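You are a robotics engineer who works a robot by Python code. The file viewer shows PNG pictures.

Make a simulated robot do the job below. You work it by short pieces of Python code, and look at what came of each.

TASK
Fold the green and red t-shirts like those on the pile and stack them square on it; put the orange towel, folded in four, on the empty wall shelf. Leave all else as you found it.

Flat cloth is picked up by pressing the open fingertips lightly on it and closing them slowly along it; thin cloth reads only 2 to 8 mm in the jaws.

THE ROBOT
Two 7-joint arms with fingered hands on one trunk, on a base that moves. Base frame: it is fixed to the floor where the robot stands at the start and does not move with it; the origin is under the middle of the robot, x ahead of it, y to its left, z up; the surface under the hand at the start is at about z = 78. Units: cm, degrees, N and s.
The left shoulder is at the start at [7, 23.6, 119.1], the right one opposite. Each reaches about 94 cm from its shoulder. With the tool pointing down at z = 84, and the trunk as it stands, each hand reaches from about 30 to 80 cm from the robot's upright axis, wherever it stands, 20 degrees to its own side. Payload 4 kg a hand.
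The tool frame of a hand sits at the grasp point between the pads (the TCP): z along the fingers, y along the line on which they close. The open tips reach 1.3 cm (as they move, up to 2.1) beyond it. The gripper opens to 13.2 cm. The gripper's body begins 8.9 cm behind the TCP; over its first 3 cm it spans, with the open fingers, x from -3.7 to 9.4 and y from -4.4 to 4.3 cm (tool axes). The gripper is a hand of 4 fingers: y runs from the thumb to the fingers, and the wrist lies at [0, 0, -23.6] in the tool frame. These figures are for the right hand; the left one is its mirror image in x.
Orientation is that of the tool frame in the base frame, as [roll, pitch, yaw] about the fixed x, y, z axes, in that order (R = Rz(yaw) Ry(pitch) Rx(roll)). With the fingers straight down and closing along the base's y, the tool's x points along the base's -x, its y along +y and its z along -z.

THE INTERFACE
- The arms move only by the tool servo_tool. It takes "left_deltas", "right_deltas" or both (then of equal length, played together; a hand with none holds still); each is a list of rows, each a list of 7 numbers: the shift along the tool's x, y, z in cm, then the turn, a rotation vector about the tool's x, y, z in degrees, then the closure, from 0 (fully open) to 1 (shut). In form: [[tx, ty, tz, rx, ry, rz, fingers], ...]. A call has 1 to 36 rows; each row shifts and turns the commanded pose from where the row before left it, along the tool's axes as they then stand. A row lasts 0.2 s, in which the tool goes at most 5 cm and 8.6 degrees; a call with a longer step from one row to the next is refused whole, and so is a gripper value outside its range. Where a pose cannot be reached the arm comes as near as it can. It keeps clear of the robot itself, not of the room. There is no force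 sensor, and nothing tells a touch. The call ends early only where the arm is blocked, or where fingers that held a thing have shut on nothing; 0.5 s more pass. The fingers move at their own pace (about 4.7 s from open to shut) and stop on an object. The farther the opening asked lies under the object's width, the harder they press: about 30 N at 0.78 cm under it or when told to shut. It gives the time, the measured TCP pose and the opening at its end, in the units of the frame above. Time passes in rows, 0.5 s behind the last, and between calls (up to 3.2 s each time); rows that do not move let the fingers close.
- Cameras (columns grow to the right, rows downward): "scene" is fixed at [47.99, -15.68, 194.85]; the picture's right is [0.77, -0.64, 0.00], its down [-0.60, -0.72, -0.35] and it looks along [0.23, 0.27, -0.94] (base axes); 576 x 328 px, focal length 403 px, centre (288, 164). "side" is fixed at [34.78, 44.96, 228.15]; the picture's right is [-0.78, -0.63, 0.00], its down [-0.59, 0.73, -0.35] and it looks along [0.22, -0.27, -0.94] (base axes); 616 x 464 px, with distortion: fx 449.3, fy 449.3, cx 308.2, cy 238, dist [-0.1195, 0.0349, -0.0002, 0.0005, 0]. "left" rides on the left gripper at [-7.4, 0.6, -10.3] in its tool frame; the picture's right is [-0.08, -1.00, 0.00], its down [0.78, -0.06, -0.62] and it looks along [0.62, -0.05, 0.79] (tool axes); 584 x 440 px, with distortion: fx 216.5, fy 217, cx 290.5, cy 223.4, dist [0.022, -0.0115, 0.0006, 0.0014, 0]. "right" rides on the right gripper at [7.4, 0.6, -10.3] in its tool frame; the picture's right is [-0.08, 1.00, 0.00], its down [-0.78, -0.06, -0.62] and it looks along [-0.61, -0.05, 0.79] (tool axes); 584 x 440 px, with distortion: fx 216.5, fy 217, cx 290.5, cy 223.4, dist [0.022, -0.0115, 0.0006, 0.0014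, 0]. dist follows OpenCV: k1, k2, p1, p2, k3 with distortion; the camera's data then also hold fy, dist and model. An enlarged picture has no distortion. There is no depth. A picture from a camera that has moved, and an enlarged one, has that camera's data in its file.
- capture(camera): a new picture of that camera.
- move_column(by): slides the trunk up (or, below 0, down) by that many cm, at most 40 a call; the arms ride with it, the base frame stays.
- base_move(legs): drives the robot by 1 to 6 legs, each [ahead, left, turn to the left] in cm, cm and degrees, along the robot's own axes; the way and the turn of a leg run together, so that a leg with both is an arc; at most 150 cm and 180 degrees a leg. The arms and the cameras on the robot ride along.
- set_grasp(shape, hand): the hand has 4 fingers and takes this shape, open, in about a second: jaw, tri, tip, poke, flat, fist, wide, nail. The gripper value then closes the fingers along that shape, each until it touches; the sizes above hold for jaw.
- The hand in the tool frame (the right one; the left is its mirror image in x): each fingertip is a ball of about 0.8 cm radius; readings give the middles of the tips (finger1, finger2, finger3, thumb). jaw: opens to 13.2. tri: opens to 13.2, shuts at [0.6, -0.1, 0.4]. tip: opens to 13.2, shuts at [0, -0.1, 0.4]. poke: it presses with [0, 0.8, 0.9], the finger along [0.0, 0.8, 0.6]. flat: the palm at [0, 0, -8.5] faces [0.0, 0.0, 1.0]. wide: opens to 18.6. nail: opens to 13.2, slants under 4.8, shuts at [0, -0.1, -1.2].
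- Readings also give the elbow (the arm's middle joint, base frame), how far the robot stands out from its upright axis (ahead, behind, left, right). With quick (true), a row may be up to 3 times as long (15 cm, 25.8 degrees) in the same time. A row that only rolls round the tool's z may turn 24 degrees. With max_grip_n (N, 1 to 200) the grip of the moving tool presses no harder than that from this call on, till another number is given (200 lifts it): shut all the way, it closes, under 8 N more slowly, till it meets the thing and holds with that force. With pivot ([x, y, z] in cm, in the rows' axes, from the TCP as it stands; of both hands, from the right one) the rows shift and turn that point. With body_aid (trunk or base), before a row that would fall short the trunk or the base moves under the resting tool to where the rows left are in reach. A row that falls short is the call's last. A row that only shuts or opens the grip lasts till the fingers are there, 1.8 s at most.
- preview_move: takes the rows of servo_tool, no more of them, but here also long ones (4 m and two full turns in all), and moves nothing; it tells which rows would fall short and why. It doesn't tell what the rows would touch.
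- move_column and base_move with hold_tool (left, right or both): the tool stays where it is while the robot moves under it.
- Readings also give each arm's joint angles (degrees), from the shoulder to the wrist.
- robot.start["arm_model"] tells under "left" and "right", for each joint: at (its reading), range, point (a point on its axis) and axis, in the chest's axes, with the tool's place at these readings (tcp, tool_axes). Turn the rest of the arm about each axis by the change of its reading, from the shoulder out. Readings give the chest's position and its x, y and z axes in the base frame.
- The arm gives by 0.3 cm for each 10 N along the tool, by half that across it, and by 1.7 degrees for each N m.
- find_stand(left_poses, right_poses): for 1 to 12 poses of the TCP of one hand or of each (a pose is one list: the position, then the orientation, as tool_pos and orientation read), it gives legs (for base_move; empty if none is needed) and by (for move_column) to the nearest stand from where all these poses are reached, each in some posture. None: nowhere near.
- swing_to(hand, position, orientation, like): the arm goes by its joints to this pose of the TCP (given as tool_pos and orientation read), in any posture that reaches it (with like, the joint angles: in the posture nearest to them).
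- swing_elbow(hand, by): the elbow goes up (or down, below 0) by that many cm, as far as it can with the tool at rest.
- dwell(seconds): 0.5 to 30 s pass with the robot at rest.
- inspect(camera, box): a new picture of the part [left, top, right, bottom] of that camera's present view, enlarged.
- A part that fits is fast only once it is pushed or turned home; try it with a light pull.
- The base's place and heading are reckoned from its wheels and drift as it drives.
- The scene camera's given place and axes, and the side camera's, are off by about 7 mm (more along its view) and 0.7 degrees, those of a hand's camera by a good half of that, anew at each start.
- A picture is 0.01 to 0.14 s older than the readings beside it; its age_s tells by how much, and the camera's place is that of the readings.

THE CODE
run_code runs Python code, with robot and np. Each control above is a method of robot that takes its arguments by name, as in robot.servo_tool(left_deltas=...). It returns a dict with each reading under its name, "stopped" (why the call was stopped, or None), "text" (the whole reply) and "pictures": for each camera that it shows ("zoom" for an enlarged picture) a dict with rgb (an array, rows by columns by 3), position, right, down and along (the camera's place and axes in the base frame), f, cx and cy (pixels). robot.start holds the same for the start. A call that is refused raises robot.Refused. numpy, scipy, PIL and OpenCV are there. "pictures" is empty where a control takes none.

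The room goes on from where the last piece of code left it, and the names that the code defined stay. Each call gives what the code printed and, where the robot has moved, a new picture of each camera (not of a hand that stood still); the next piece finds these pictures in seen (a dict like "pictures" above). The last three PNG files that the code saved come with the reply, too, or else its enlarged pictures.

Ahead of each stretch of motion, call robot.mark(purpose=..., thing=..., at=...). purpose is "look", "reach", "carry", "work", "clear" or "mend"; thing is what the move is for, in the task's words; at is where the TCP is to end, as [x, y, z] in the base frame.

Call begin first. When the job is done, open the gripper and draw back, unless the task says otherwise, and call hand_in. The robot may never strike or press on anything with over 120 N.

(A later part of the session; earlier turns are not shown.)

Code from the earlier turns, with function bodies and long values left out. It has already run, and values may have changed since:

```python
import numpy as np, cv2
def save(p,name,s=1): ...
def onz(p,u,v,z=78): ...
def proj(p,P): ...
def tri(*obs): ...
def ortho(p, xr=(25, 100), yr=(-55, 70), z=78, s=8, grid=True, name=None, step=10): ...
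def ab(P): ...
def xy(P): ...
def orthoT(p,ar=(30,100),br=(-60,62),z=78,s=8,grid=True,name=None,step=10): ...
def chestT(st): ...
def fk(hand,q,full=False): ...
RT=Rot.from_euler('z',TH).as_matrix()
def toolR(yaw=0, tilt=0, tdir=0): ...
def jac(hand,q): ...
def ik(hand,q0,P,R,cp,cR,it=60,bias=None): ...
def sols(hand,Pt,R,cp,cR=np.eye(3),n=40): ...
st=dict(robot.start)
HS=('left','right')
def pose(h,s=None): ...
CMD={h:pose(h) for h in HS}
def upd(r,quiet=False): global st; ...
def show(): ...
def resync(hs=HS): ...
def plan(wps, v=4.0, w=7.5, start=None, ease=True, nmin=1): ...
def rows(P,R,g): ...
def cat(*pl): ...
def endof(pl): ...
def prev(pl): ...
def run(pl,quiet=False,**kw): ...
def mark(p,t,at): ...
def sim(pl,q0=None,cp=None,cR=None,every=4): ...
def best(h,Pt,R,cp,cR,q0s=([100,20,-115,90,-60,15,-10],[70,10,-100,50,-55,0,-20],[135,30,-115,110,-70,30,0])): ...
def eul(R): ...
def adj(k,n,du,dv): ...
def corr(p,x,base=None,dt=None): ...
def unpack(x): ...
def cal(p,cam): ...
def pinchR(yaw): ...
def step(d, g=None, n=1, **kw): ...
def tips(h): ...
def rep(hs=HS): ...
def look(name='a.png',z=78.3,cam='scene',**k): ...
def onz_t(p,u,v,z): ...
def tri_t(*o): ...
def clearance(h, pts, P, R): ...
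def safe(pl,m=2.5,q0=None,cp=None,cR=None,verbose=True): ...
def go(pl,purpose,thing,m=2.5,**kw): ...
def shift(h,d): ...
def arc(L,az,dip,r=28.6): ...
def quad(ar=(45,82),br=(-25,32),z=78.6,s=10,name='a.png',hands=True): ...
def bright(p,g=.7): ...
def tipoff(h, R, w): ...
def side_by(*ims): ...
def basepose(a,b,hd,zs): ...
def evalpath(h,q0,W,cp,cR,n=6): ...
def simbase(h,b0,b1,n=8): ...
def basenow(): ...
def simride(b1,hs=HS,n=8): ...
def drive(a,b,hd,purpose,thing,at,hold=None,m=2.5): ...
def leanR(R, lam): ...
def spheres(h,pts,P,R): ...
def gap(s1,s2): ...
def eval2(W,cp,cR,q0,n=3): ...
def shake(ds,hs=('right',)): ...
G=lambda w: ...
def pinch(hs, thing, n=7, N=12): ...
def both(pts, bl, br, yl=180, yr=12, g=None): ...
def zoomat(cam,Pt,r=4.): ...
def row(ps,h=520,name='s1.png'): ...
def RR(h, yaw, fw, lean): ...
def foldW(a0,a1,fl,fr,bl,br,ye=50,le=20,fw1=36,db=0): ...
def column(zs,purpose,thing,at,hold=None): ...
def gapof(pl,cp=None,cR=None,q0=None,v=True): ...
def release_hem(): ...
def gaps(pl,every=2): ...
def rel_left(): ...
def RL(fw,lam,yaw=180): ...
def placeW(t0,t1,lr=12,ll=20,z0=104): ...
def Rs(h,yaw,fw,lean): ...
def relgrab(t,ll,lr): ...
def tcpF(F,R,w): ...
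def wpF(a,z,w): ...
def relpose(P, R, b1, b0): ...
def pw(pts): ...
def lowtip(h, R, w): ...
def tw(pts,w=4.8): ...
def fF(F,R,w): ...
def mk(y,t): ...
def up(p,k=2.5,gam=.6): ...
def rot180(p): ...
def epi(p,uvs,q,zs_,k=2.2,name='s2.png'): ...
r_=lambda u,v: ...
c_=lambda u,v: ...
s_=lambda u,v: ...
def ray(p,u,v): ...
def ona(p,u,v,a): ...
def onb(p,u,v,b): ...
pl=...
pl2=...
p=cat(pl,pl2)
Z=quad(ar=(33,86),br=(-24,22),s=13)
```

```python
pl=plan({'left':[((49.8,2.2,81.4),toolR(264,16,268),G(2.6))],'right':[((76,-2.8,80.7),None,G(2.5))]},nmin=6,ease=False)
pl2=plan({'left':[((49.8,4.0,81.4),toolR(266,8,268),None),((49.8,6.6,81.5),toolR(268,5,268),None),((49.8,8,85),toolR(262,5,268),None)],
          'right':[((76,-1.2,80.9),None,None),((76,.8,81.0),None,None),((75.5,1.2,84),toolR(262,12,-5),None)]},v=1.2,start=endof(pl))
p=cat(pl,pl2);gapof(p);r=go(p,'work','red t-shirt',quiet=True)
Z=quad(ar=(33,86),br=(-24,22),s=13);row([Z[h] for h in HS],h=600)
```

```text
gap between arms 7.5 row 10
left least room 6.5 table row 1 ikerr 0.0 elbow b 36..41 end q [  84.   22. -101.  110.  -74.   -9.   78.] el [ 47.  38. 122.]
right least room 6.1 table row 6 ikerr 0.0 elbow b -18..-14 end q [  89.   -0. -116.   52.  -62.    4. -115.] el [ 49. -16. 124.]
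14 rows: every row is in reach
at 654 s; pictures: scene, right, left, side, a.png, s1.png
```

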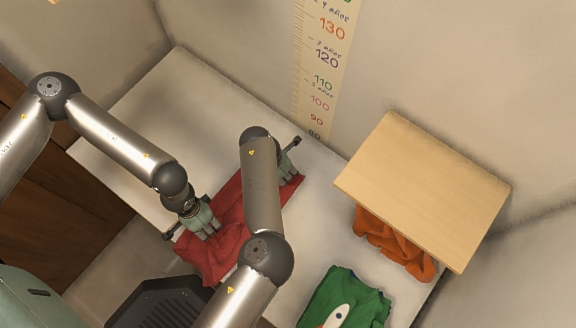

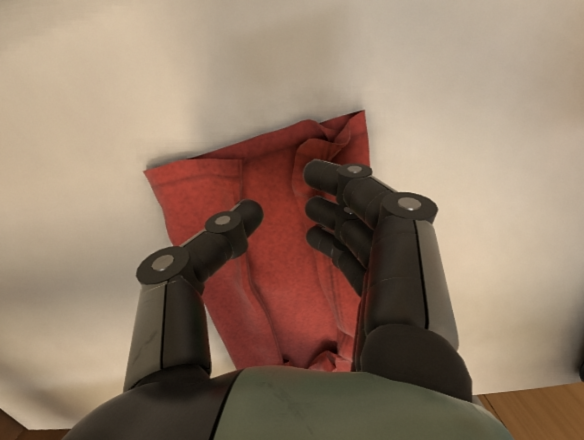

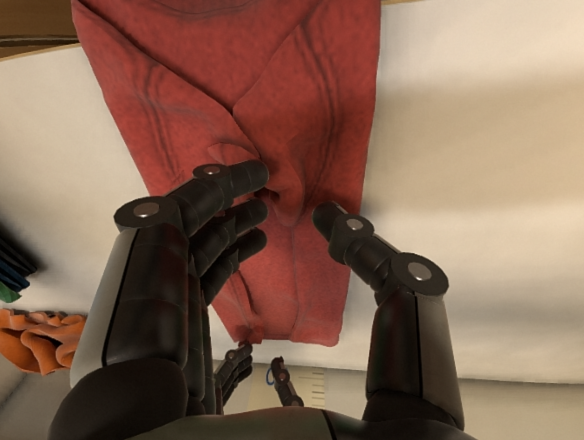

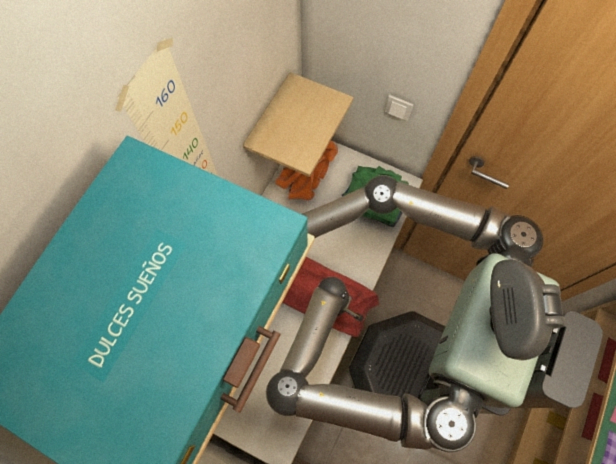

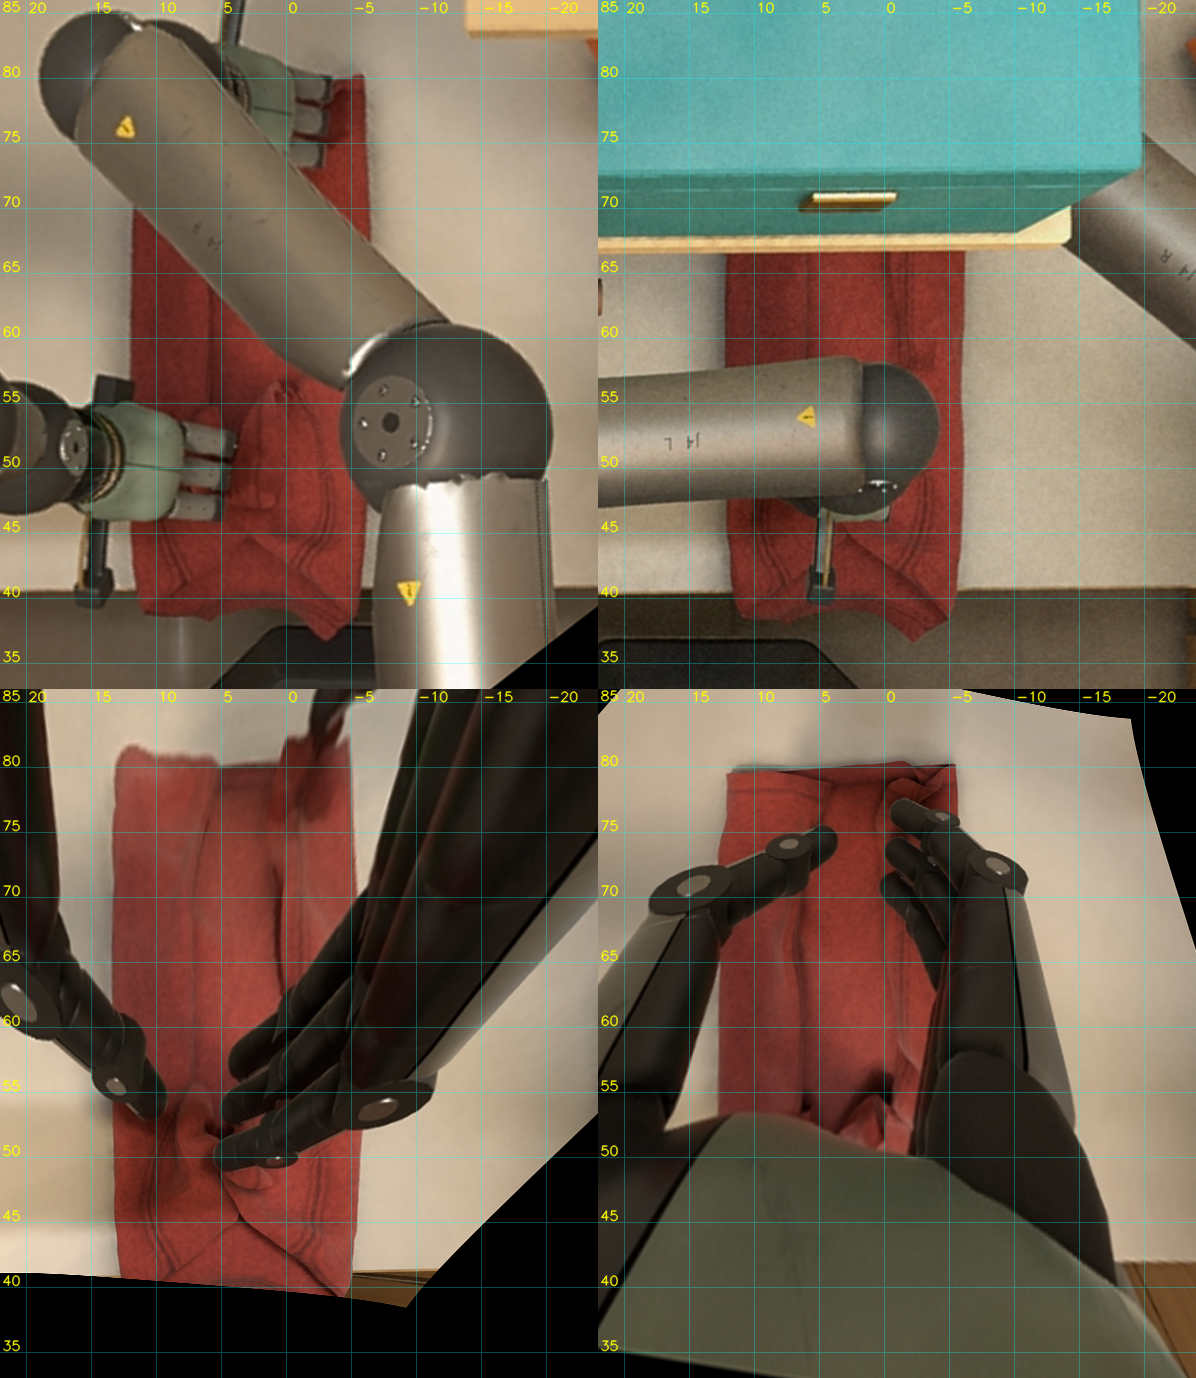

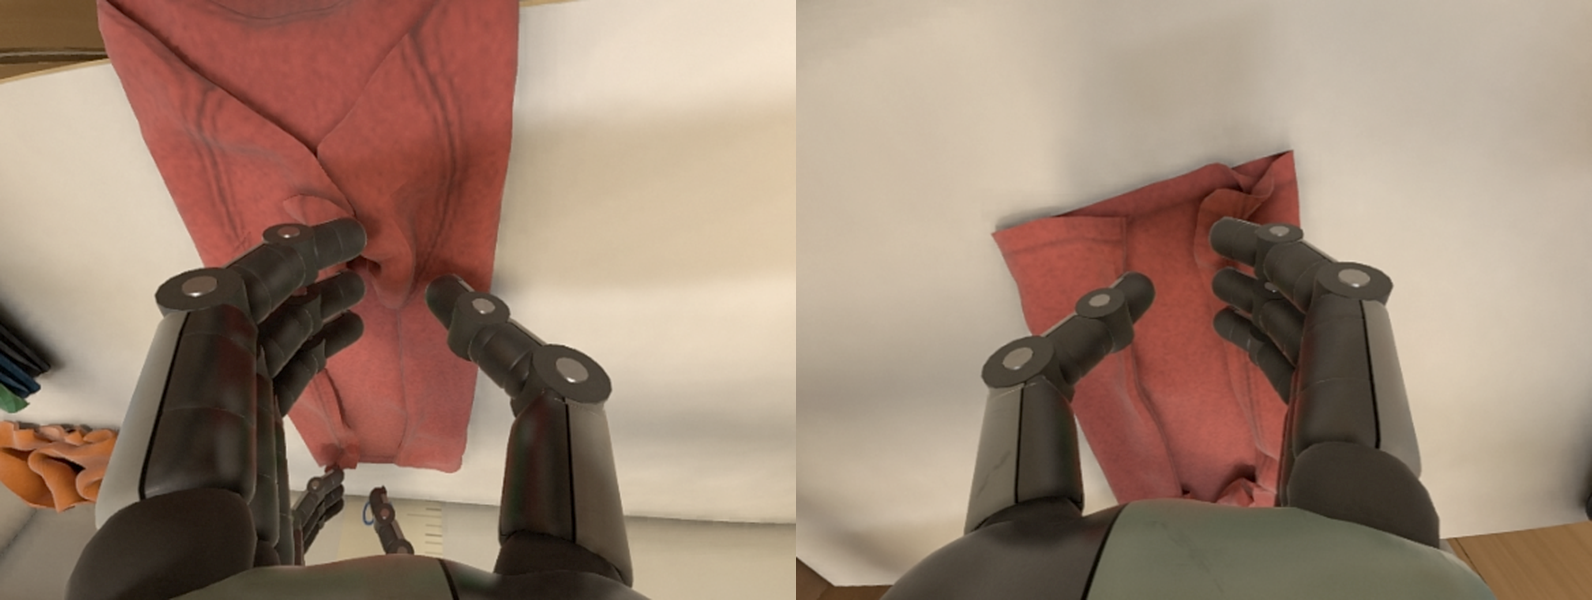

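```python
Rv=toolR(270,1.5,270)
pl=plan({'left':[((50.5,5,84),toolR(268,2,270),G(7)),((50.5,4.3,82),Rv,G(9.2)),((50.5,4.3,79.9),Rv,G(9.2))],
         'right':[((74,-1,87),toolR(240,12,0),None),((73,-3,88),toolR(222,11,0),None),((73,-3.5,88),toolR(210,10,0),G(3.4))]},v=2,w=7,nmin=13)
pl2=plan({'left':[((45,4.3,79.9),None,None)],'right':[((73,-3.5,86),Rs('right',177,6,3),None)]},v=1.1,start=endof(pl))
pl3=plan({'left':[((45.3,4.6,83),None,None),((52,9,87),toolR(245,8,330),G(7)),((64,11,87),toolR(205,10,340),G(4.5)),((73,11,84),Rs('left',178,3,4),G(3.4))],
          'right':[(None,None,None),(None,None,None),(None,None,None),((73,-3,84),Rs('right',178,3,4),None)]},v=4,w=8,start=endof(pl2))
p=cat(pl,pl2,pl3)
if gapof(p)>1: r=go(p,'work','red t-shirt')
Z=quad(ar=(28,82),br=(-20,22),s=13);row([Z[h] for h in HS],h=600)
```

```text
gap between arms 6.6 row 33
left least room 5.4 table row 13 ikerr 0.0 elbow b 28..38 end q [  93.    5. -123.   58.  -58.   20.  -34.] el [ 49.  28. 126.]
right least room 4.8 wallshelf row 31 ikerr 0.0 elbow b -24..-17 end q [ 83.   9. -97.  51. -74.  -0. -45.] el [ 49. -22. 121.]
33 rows: every row is in reach
left P [72.95 10.86 84.03] cmd [73. 11. 84.] z [ 0.05 -0.07 -1.  ] y [-1.    0.03 -0.05] w 3.36 q [  95.    5. -126.   60.  -54.   21.  -31.] el [ 49.  29. 127.]
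right P [72.98 -3.15 84.09] cmd [73. -3. 84.] z [ 0.06  0.07 -1.  ] y [-1.    0.04 -0.06] w 3.33 q [ 82.  10. -96.  54. -74.  -2. -44.] el [ 49. -22. 121.]
t 661.5 chest [6.79, 5.84, 125.79] base [5.83, 5.45, 12.1] out [72.0, 29.0, 32.0, 34.0]
at 662 s; pictures: scene, right, left, side, a.png, s1.png
```

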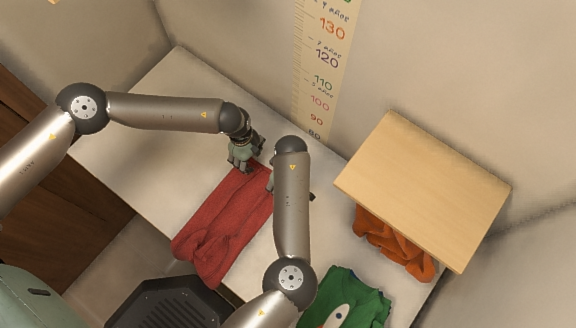

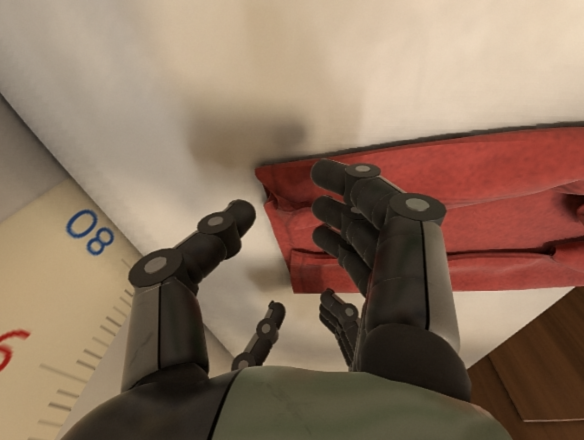

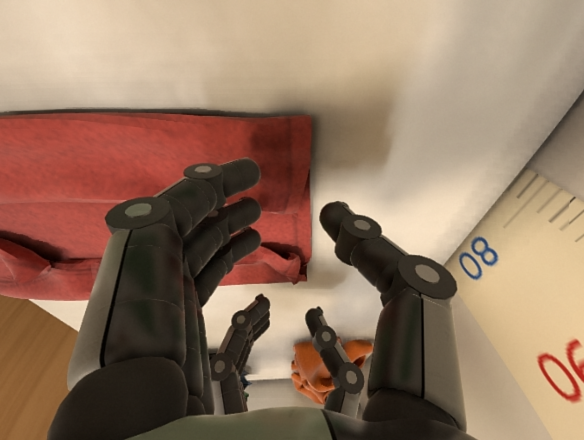

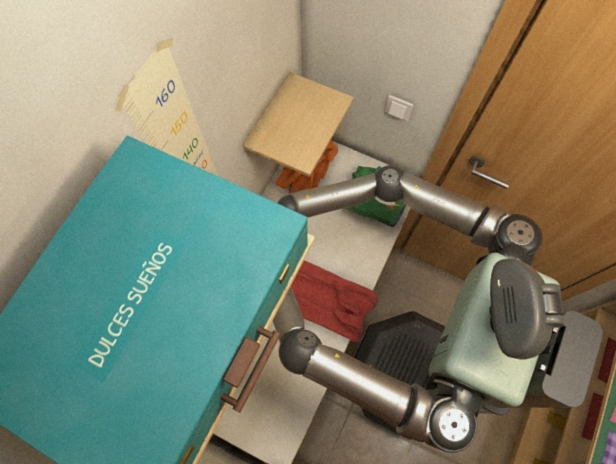

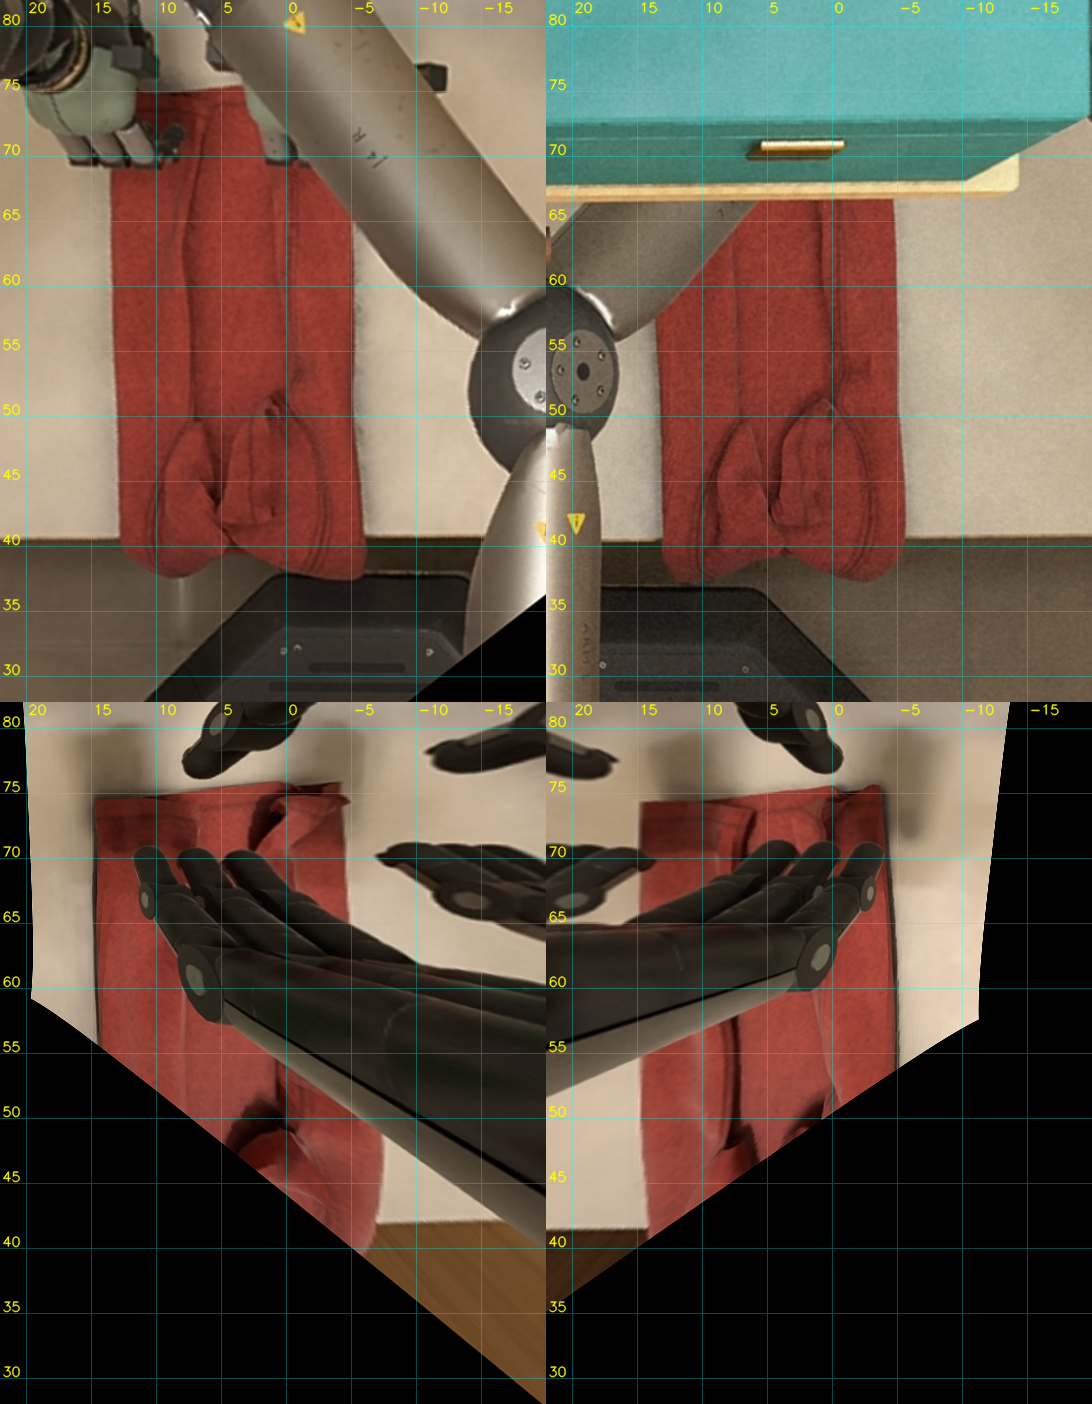

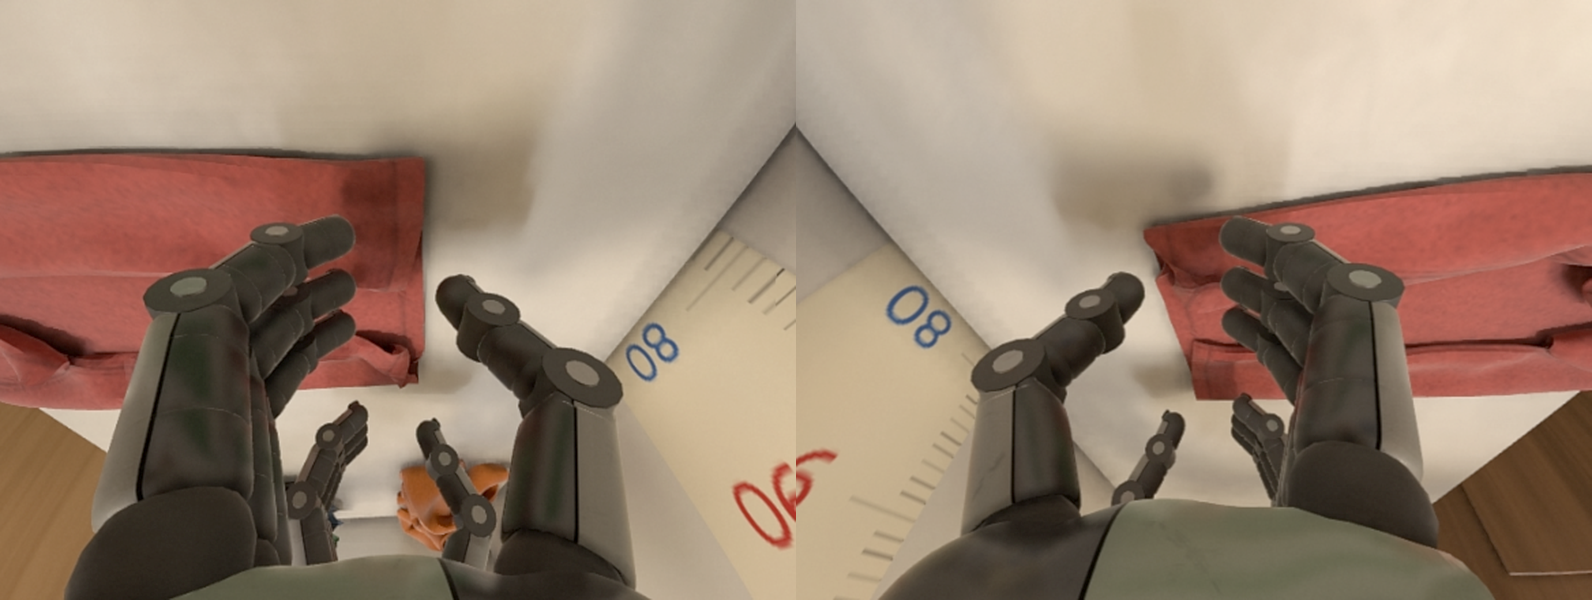

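```python
def Tthumb(h,R,w,a,b,zb):
    M=RT.T@R;return np.array([a,b,zb+.8])-M@np.array([0,-(w/2+1.0),.4])
Rp={'left':Rs('left',183,-7,2),'right':Rs('right',183,-7,2)};w=3.3
Tp={'left':Tthumb('left',Rp['left'],w,75.7,12.4,77.9),'right':Tthumb('right',Rp['right'],w,76.5,-1.7,77.9)};print(Tp)
b0=basenow()
for zs_ in (126,120,117,114):
    cp,cR=basepose(b0[0],b0[1],b0[2],zs_)
    for h in HS:
        q=np.array(st[h+'_joint angles'],float)
        for z_ in np.linspace(126,zs_,4): q,e,pts=ik(h,q,xy(CMD[h][0]),CMD[h][1],*basepose(b0[0],b0[1],b0[2],z_))
        w_,em,jm,q,el,e0,e1=evalpath(h,q,[CMD[h],(Tp[h],Rp[h])],cp,cR);print(zs_,h,'room %.1f %s'%w_,'err %.1f jm %.0f'%(em,jm),q.round(0),el.round(0))
```

```text
{'left': array([73.12, 12.28, 79.42]), 'right': array([73.92, -1.85, 79.42])}
126 left room 4.9 table err 0.3 jm 0 [  83.  -10. -147.   26.  -52.   50.  -32.] [ 47.  19. 118.]
126 right room 4.9 table err 1.9 jm 0 [  84.  -12. -147.   27.  -51.   51.  -34.] [ 46.  -8. 117.]
120 left room 4.9 table err 0.0 jm 6 [  90.   -8. -141.   32.  -61.   48.  -37.] [ 48.  21. 118.]
120 right room 4.9 table err 0.6 jm 0 [  91.  -12. -147.   31.  -55.   54.  -36.] [ 47.  -9. 115.]
117 left room 4.9 table err 0.0 jm 8 [  94.   -7. -139.   36.  -63.   48.  -38.] [ 48.  22. 117.]
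117 right room 4.9 table err 0.1 jm 0 [  92.  -13. -147.   28.  -61.   56.  -41.] [ 47. -10. 116.]
114 left room 4.9 table err 0.0 jm 10 [  98.   -6. -137.   39.  -66.   48.  -38.] [ 48.  22. 117.]
114 right room 4.9 table err 0.0 jm 0 [  94.  -14. -147.   27.  -65.   59.  -44.] [ 47. -10. 114.]
at 662 s; pictures: none, as the robot has not moved
```

```python
column(117,'reach','red t-shirt',pose('left')[0],hold='both');show()
Rp={'left':Rs('left',183,-5.5,2),'right':Rs('right',183,-4,2)}
Tp={'left':Tthumb('left',Rp['left'],w,75.7,12.4,77.85),'right':Tthumb('right',Rp['right'],w,76.4,-1.7,77.85)};print(Tp)
pl=plan({h:[(Tp[h]+[0,0,2.4],Rp[h],G(w)),(Tp[h],Rp[h],G(w))] for h in HS},v=1.4)
gapof(pl);r=go(pl,'reach','red t-shirt');rep()
for h in HS: print(tips(h).round(2))
row([zoomat(h,pose(h)[0],6) for h in HS],h=600)
```

```text
left P [72.94 10.92 84.09] cmd [72.94 10.92 84.09] z [ 0.05 -0.07 -1.  ] y [-1.    0.03 -0.05] w 3.36 q [ 104.    7. -124.   66.  -60.   25.  -30.] el [ 48.  30. 124.]
right P [73.01 -3.16 84.14] cmd [73.01 -3.16 84.14] z [ 0.06  0.07 -1.  ] y [-1.    0.04 -0.06] w 3.33 q [ 90.  12. -93.  59. -82.   1. -41.] el [ 49. -23. 117.]
t 663.6 chest [6.77, 5.83, 117.07] base [5.83, 5.45, 12.1] out [72.0, 29.0, 34.0, 35.0]
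{'left': array([73.1 , 12.28, 79.3 ]), 'right': array([73.79, -1.85, 79.23])}
gap between arms 0.4 row 5
left least room 4.8 table row 5 ikerr 0.0 elbow b 24..29 end q [  96.   -3. -133.   44.  -63.   40.  -35.] el [ 49.  24. 119.]
right least room 4.7 table row 5 ikerr 0.0 elbow b -21..-10 end q [  87.  -11. -120.   18.  -80.   31.  -61.] el [ 48. -10. 114.]
5 rows: every row is in reach
left P [73.24 12.29 79.84] cmd [73.1  12.28 79.3 ] z [-0.09 -0.03 -1.  ] y [-0.99 -0.05  0.09] w 3.4 q [  99.   -3. -136.   47.  -59.   42.  -31.] el [ 49.  24. 120.]
right P [73.99 -1.63 79.77] cmd [73.79 -1.85 79.23] z [-0.07  0.03 -1.  ] y [-1.   -0.06  0.07] w 3.36 q [  90.   -9. -122.   26.  -77.   32.  -56.] el [ 48. -11. 115.]
t 665.0 chest [6.48, 5.8, 117.01] base [5.83, 5.45, 12.1] out [74.0, 29.0, 30.0, 30.0]
left [73.24 12.29 79.84] cmd [73.1  12.28 79.3 ] ori [175.0, -1.7, -75.1] w 3.4 tipz [0.59 0.53 0.58 0.31] chest 117.01
right [73.99 -1.63 79.77] cmd [73.79 -1.85 79.23] ori [176.1, 2.0, -74.9] w 3.36 tipz [0.47 0.5  0.51 0.27] chest 117.01
[[70.54 14.46 79.4 ]
 [70.7  12.15 79.53]
 [70.81  9.88 79.55]
 [75.74 12.43 79.31]]
[[71.58 -4.12 79.39]
 [71.53 -1.77 79.44]
 [71.39  0.55 79.51]
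 [76.6  -1.45 79.32]]
at 665 s; pictures: scene, right, left, side, s1.png
```

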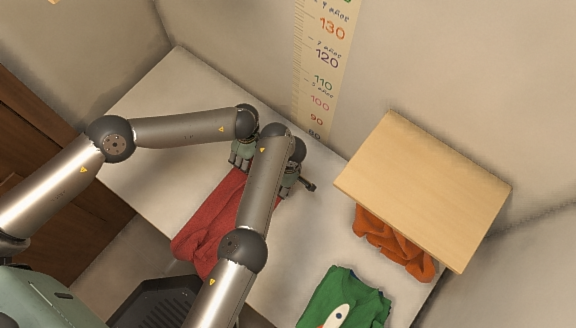

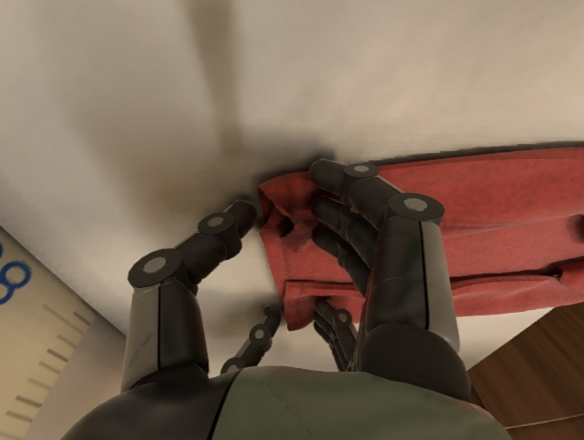

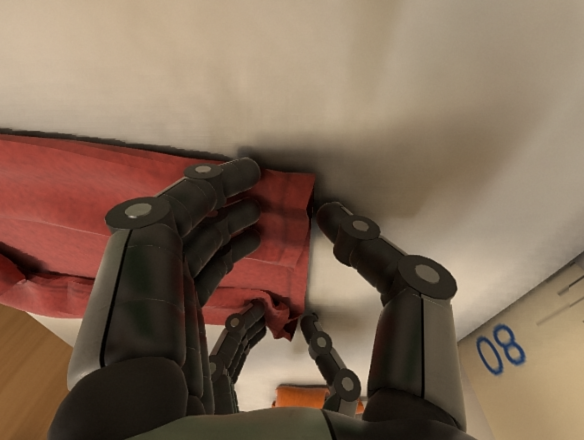

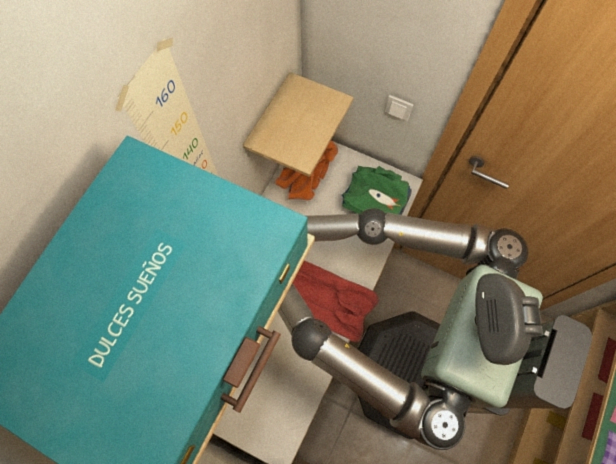

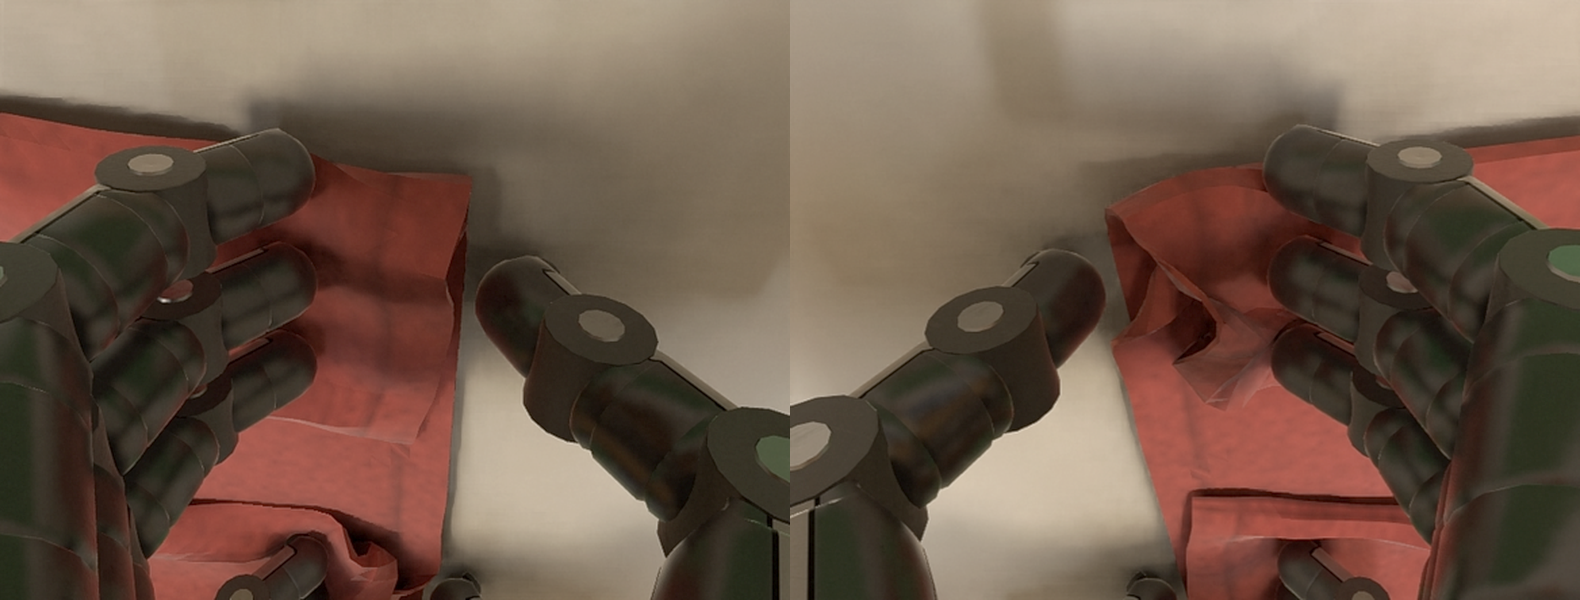

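```python
pl=plan({h:[(CMD[h][0]+[-.7,0,.0],Rs(h,183,t,2),G(1.7)),(CMD[h][0]+[-1.45,0,.1],Rs(h,183,t,2),1.)] for h,t in (('left',-8),('right',-6))},nmin=8,ease=False)
r=go(pl,'reach','red t-shirt',quiet=True,max_grip_n=12)
if r is not None:
    step({h:[0,0,0] for h in HS},n=2);rep()
    z1=[zoomat(h,pose(h)[0],6) for h in HS]
    pl=plan({h:[(CMD[h][0]+[.6,0,1.6],Rs(h,182,2,3),1.),(CMD[h][0]+[2.5,0,2.6],Rs(h,181,12,3),1.)] for h in HS},v=1.3)
    r=go(pl,'work','red t-shirt');rep()
    row(z1,h=600);row([zoomat(h,pose(h)[0],9) for h in HS],h=600,name='s2.png')
```

```text
left least room 4.7 table row 5 ikerr 0.0 elbow b 23..24 end q [  98.   -3. -137.   47.  -60.   45.  -31.] el [ 49.  24. 120.]
right least room 4.7 table row 5 ikerr 0.0 elbow b -11..-10 end q [  89.   -9. -121.   26.  -79.   32.  -57.] el [ 48. -11. 115.]
8 rows: every row is in reach
left [71.9  12.27 79.68] cmd [71.65 12.28 79.4 ] ori [172.5, -1.9, -75.1] w 0.83 tipz [0.31 0.4  0.28 0.17] chest 117.16
right [72.45 -1.74 79.63] cmd [72.34 -1.85 79.33] ori [173.6, 2.2, -75.2] w 0.74 tipz [0.3  0.42 0.32 0.12] chest 117.16
left least room 5.6 table row 1 ikerr 0.0 elbow b 26..31 end q [ 107.    9. -133.   75.  -47.   16.  -18.] el [ 48.  31. 125.]
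right least room 5.5 table row 1 ikerr 0.0 elbow b -23..-16 end q [  96.   11. -112.   67.  -64.    5.  -32.] el [ 49. -23. 120.]
4 rows: every row is in reach
left P [74.23 12.28 81.94] cmd [74.15 12.28 82.  ] z [ 0.21 -0.05 -0.98] y [-0.98 -0.02 -0.21] w 0.53 q [ 105.   11. -126.   75.  -53.   12.  -22.] el [ 48.  32. 124.]
right P [74.77 -1.72 81.78] cmd [74.84 -1.85 81.93] z [ 0.2   0.05 -0.98] y [-0.98 -0.01 -0.2 ] w 0.3 q [  97.   11. -113.   69.  -64.    5.  -31.] el [ 49. -23. 120.]
t 670.6 chest [6.73, 5.83, 117.01] base [5.83, 5.45, 12.1] out [72.0, 29.0, 36.0, 36.0]
left [74.23 12.28 81.94] cmd [74.15 12.28 82.  ] ori [-167.9, -2.9, -77.4] w 0.53 tipz [0.33 0.45 0.23 0.14] chest 117.01
right [74.77 -1.72 81.78] cmd [74.84 -1.85 81.93] ori [-168.2, 2.9, -76.7] w 0.3 tipz [0.33 0.58 0.36 0.18] chest 117.01
at 671 s; pictures: scene, right, left, side, s1.png, s2.png
```

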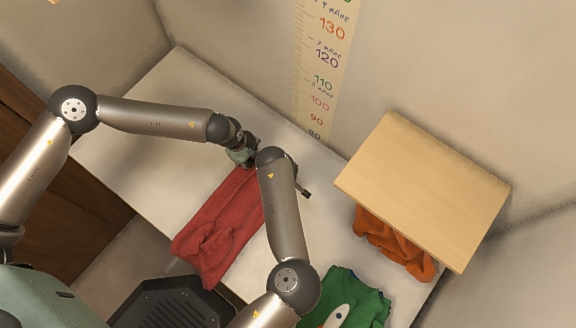

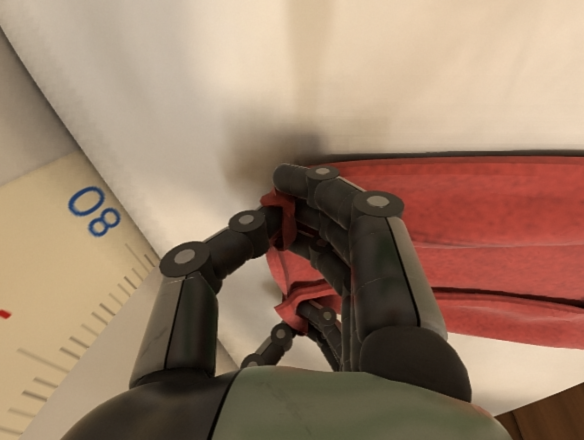

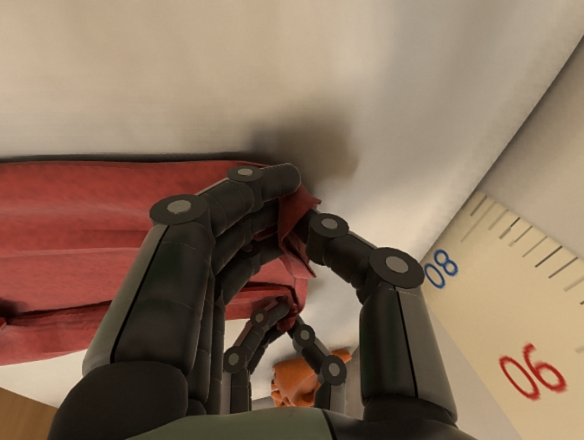

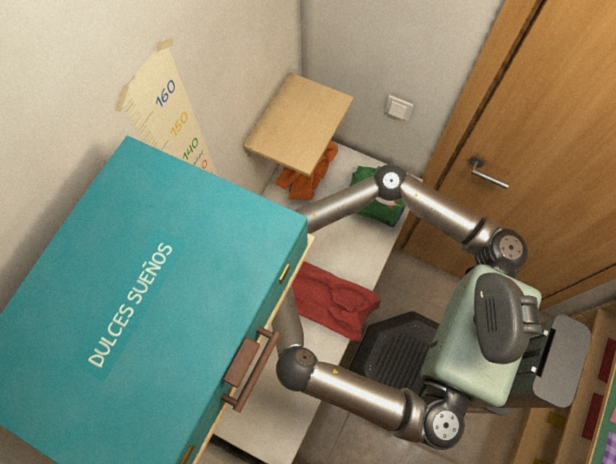

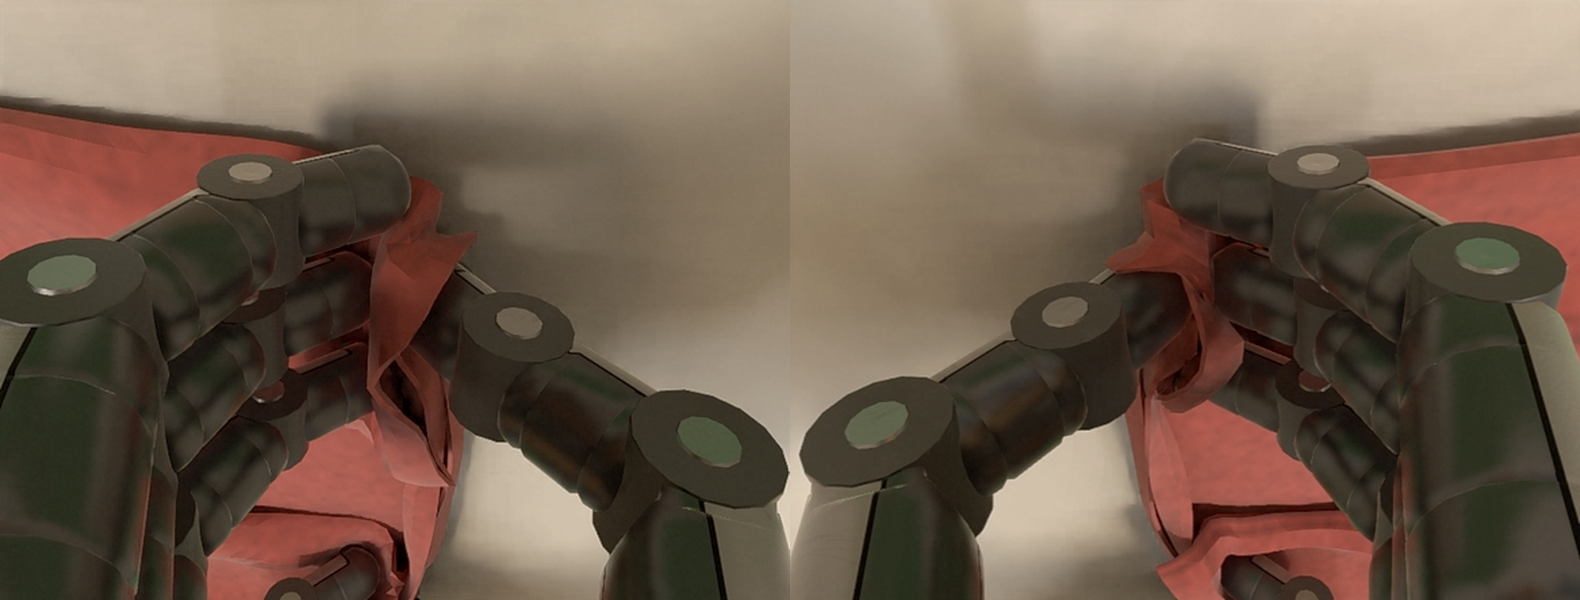

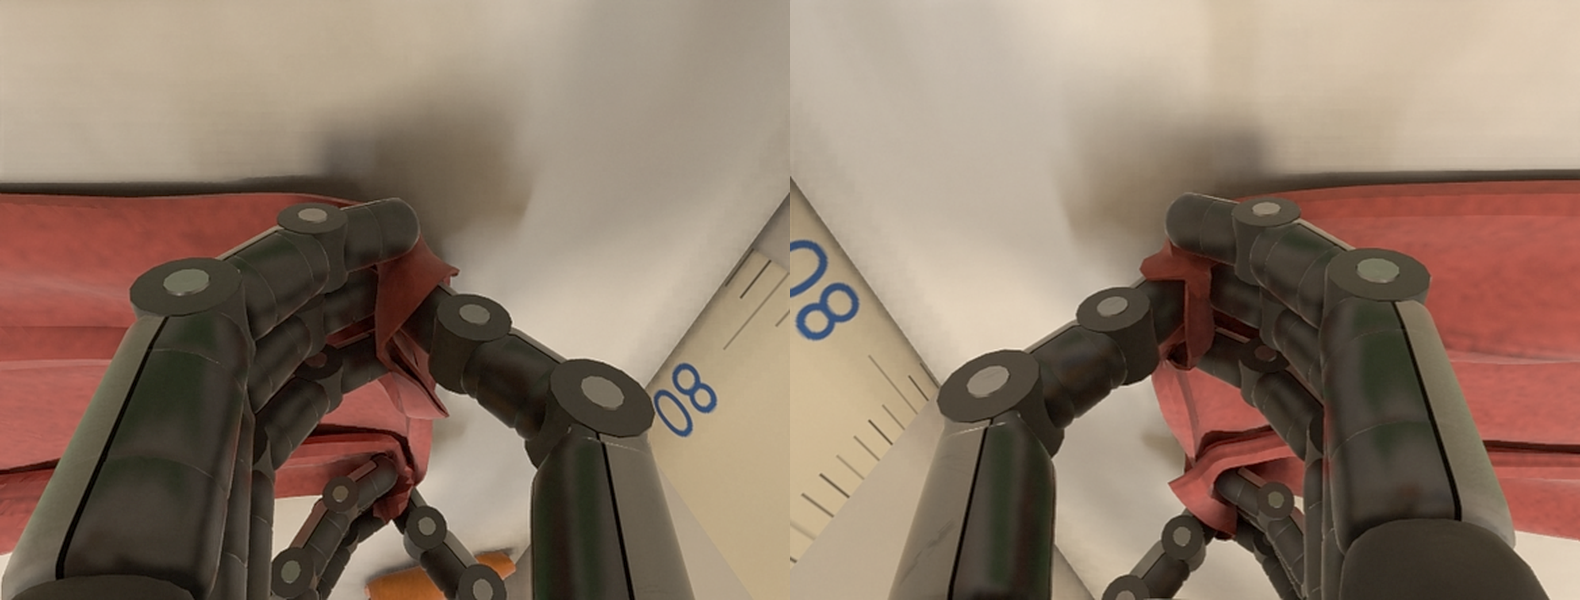

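```python
Z=quad(ar=(30,66),br=(-14,22),s=20,hands=False);row([zoomat('scene',(40,4,78),8),zoomat('side',(40,4,78),10)],h=560)
```

```text
at 671 s; pictures: a.png, s1.png
```

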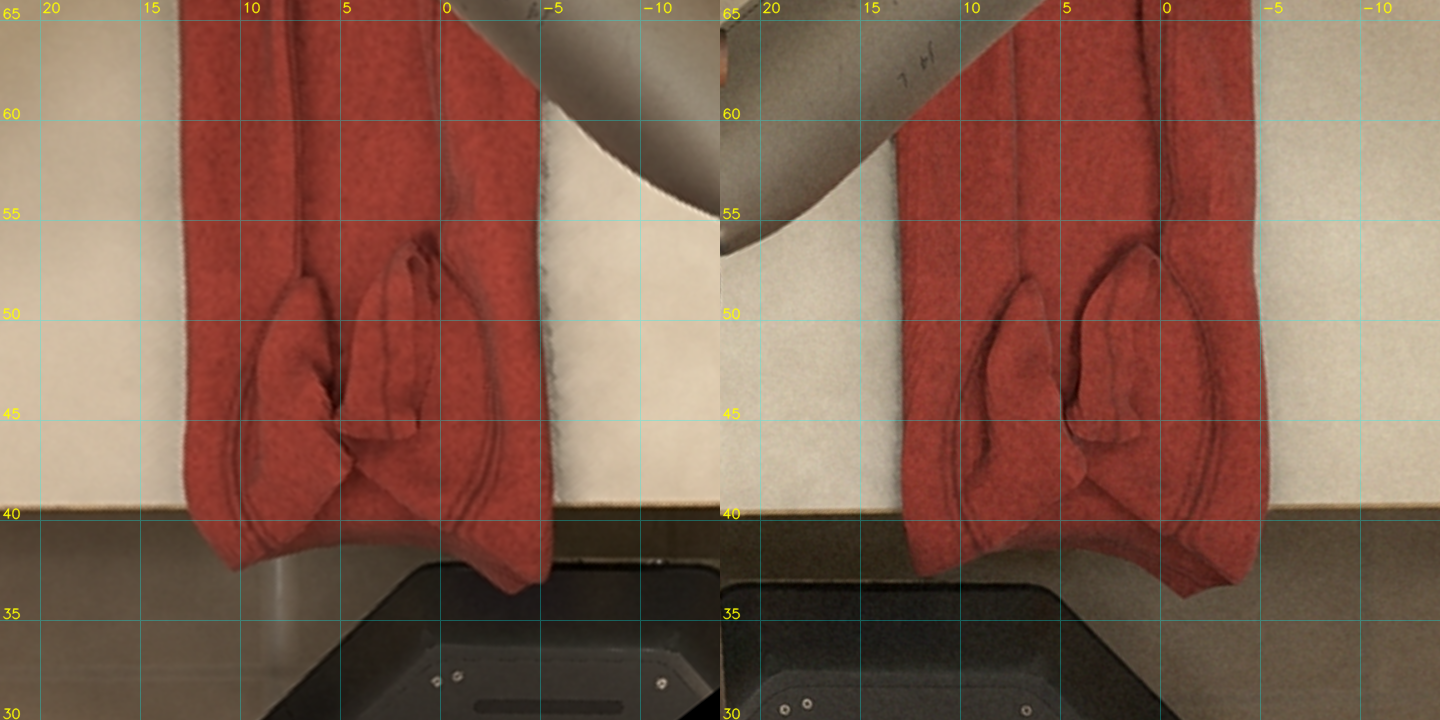

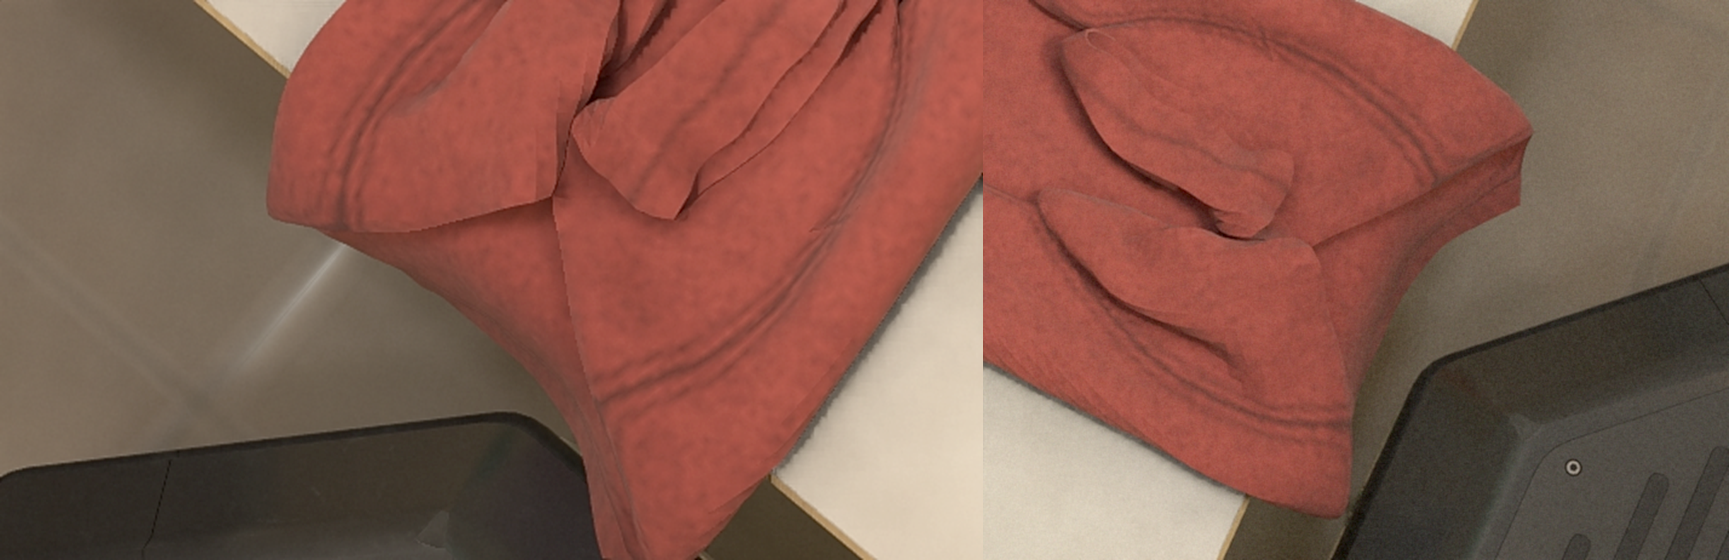

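```python
A0={h:CMD[h][0].copy() for h in HS}
def hw(pts,lean=4,yaw=180): return {h:[((a+A0[h][0]-74.5,A0[h][1]+db,z),Rs(h,yaw,t,lean),1.) for a,db,z,t in pts] for h in HS}
pl=plan(hw([(75.8,0,82.2,17),(75,-.2,86.5,23),(71.8,-.4,91,28)]),v=1.8)
gapof(pl);r=go(pl,'work','red t-shirt')
if r is not None and not r['stopped']:
    b0=basenow();drive(-19.2,b0[1],b0[2],'work','red t-shirt',(45.8,12,91));show()
    Z=quad(ar=(30,66),br=(-14,22),s=20,hands=False);row([robot.capture(camera=h)['pictures'][h] for h in HS],h=600)
```

```text
gap between arms 6.6 row 1
left least room 7.3 table row 1 ikerr 0.0 elbow b 32..37 end q [ 116.   20. -123.  100.  -53.   -7.  -11.] el [ 45.  37. 130.]
right least room 7.0 wallshelf row 1 ikerr 0.0 elbow b -30..-24 end q [ 106.   22. -109.   96.  -64.  -13.  -16.] el [ 47. -30. 125.]
8 rows: every row is in reach
left P [71.53 11.9  90.91] cmd [71.45 11.88 91.  ] z [ 0.47 -0.07 -0.88] y [-0.88 -0.02 -0.47] w 0.53 q [ 116.   20. -122.  101.  -54.   -7.  -10.] el [ 45.  37. 130.]
right P [72.09 -2.16 90.85] cmd [72.14 -2.25 91.  ] z [ 0.46  0.07 -0.88] y [-0.89  0.02 -0.46] w 0.23 q [ 106.   22. -108.   97.  -65.  -13.  -16.] el [ 47. -30. 125.]
t 673.2 chest [6.68, 5.84, 116.96] base [5.83, 5.45, 12.1] out [68.0, 29.0, 40.0, 41.0]
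left riding: room 15.9 table tcp [44.8 11.6 91.4]
right riding: room 12.1 wallshelf tcp [45.3 -2.5 91.3]
base [-18.69   4.37   0.9  116.96]
left P [45.3  12.26 90.95] cmd [45.3  12.26 90.95] z [ 0.47 -0.06 -0.88] y [-0.88 -0.02 -0.47] w 0.53 q [ 116.   20. -122.  101.  -54.   -7.  -10.] el [ 19.  37. 130.]
right P [45.99 -1.81 90.85] cmd [45.99 -1.81 90.85] z [ 0.46  0.07 -0.88] y [-0.89  0.01 -0.46] w 0.23 q [ 106.   22. -108.   97.  -65.  -13.  -16.] el [ 21. -29. 125.]
t 675.7 chest [-18.88, 0.38, 116.96] base [-19.19, 0.42, 12.8] out [68.0, 29.0, 40.0, 41.0]
at 676 s; pictures: scene, right, left, side, a.png, s1.png
```

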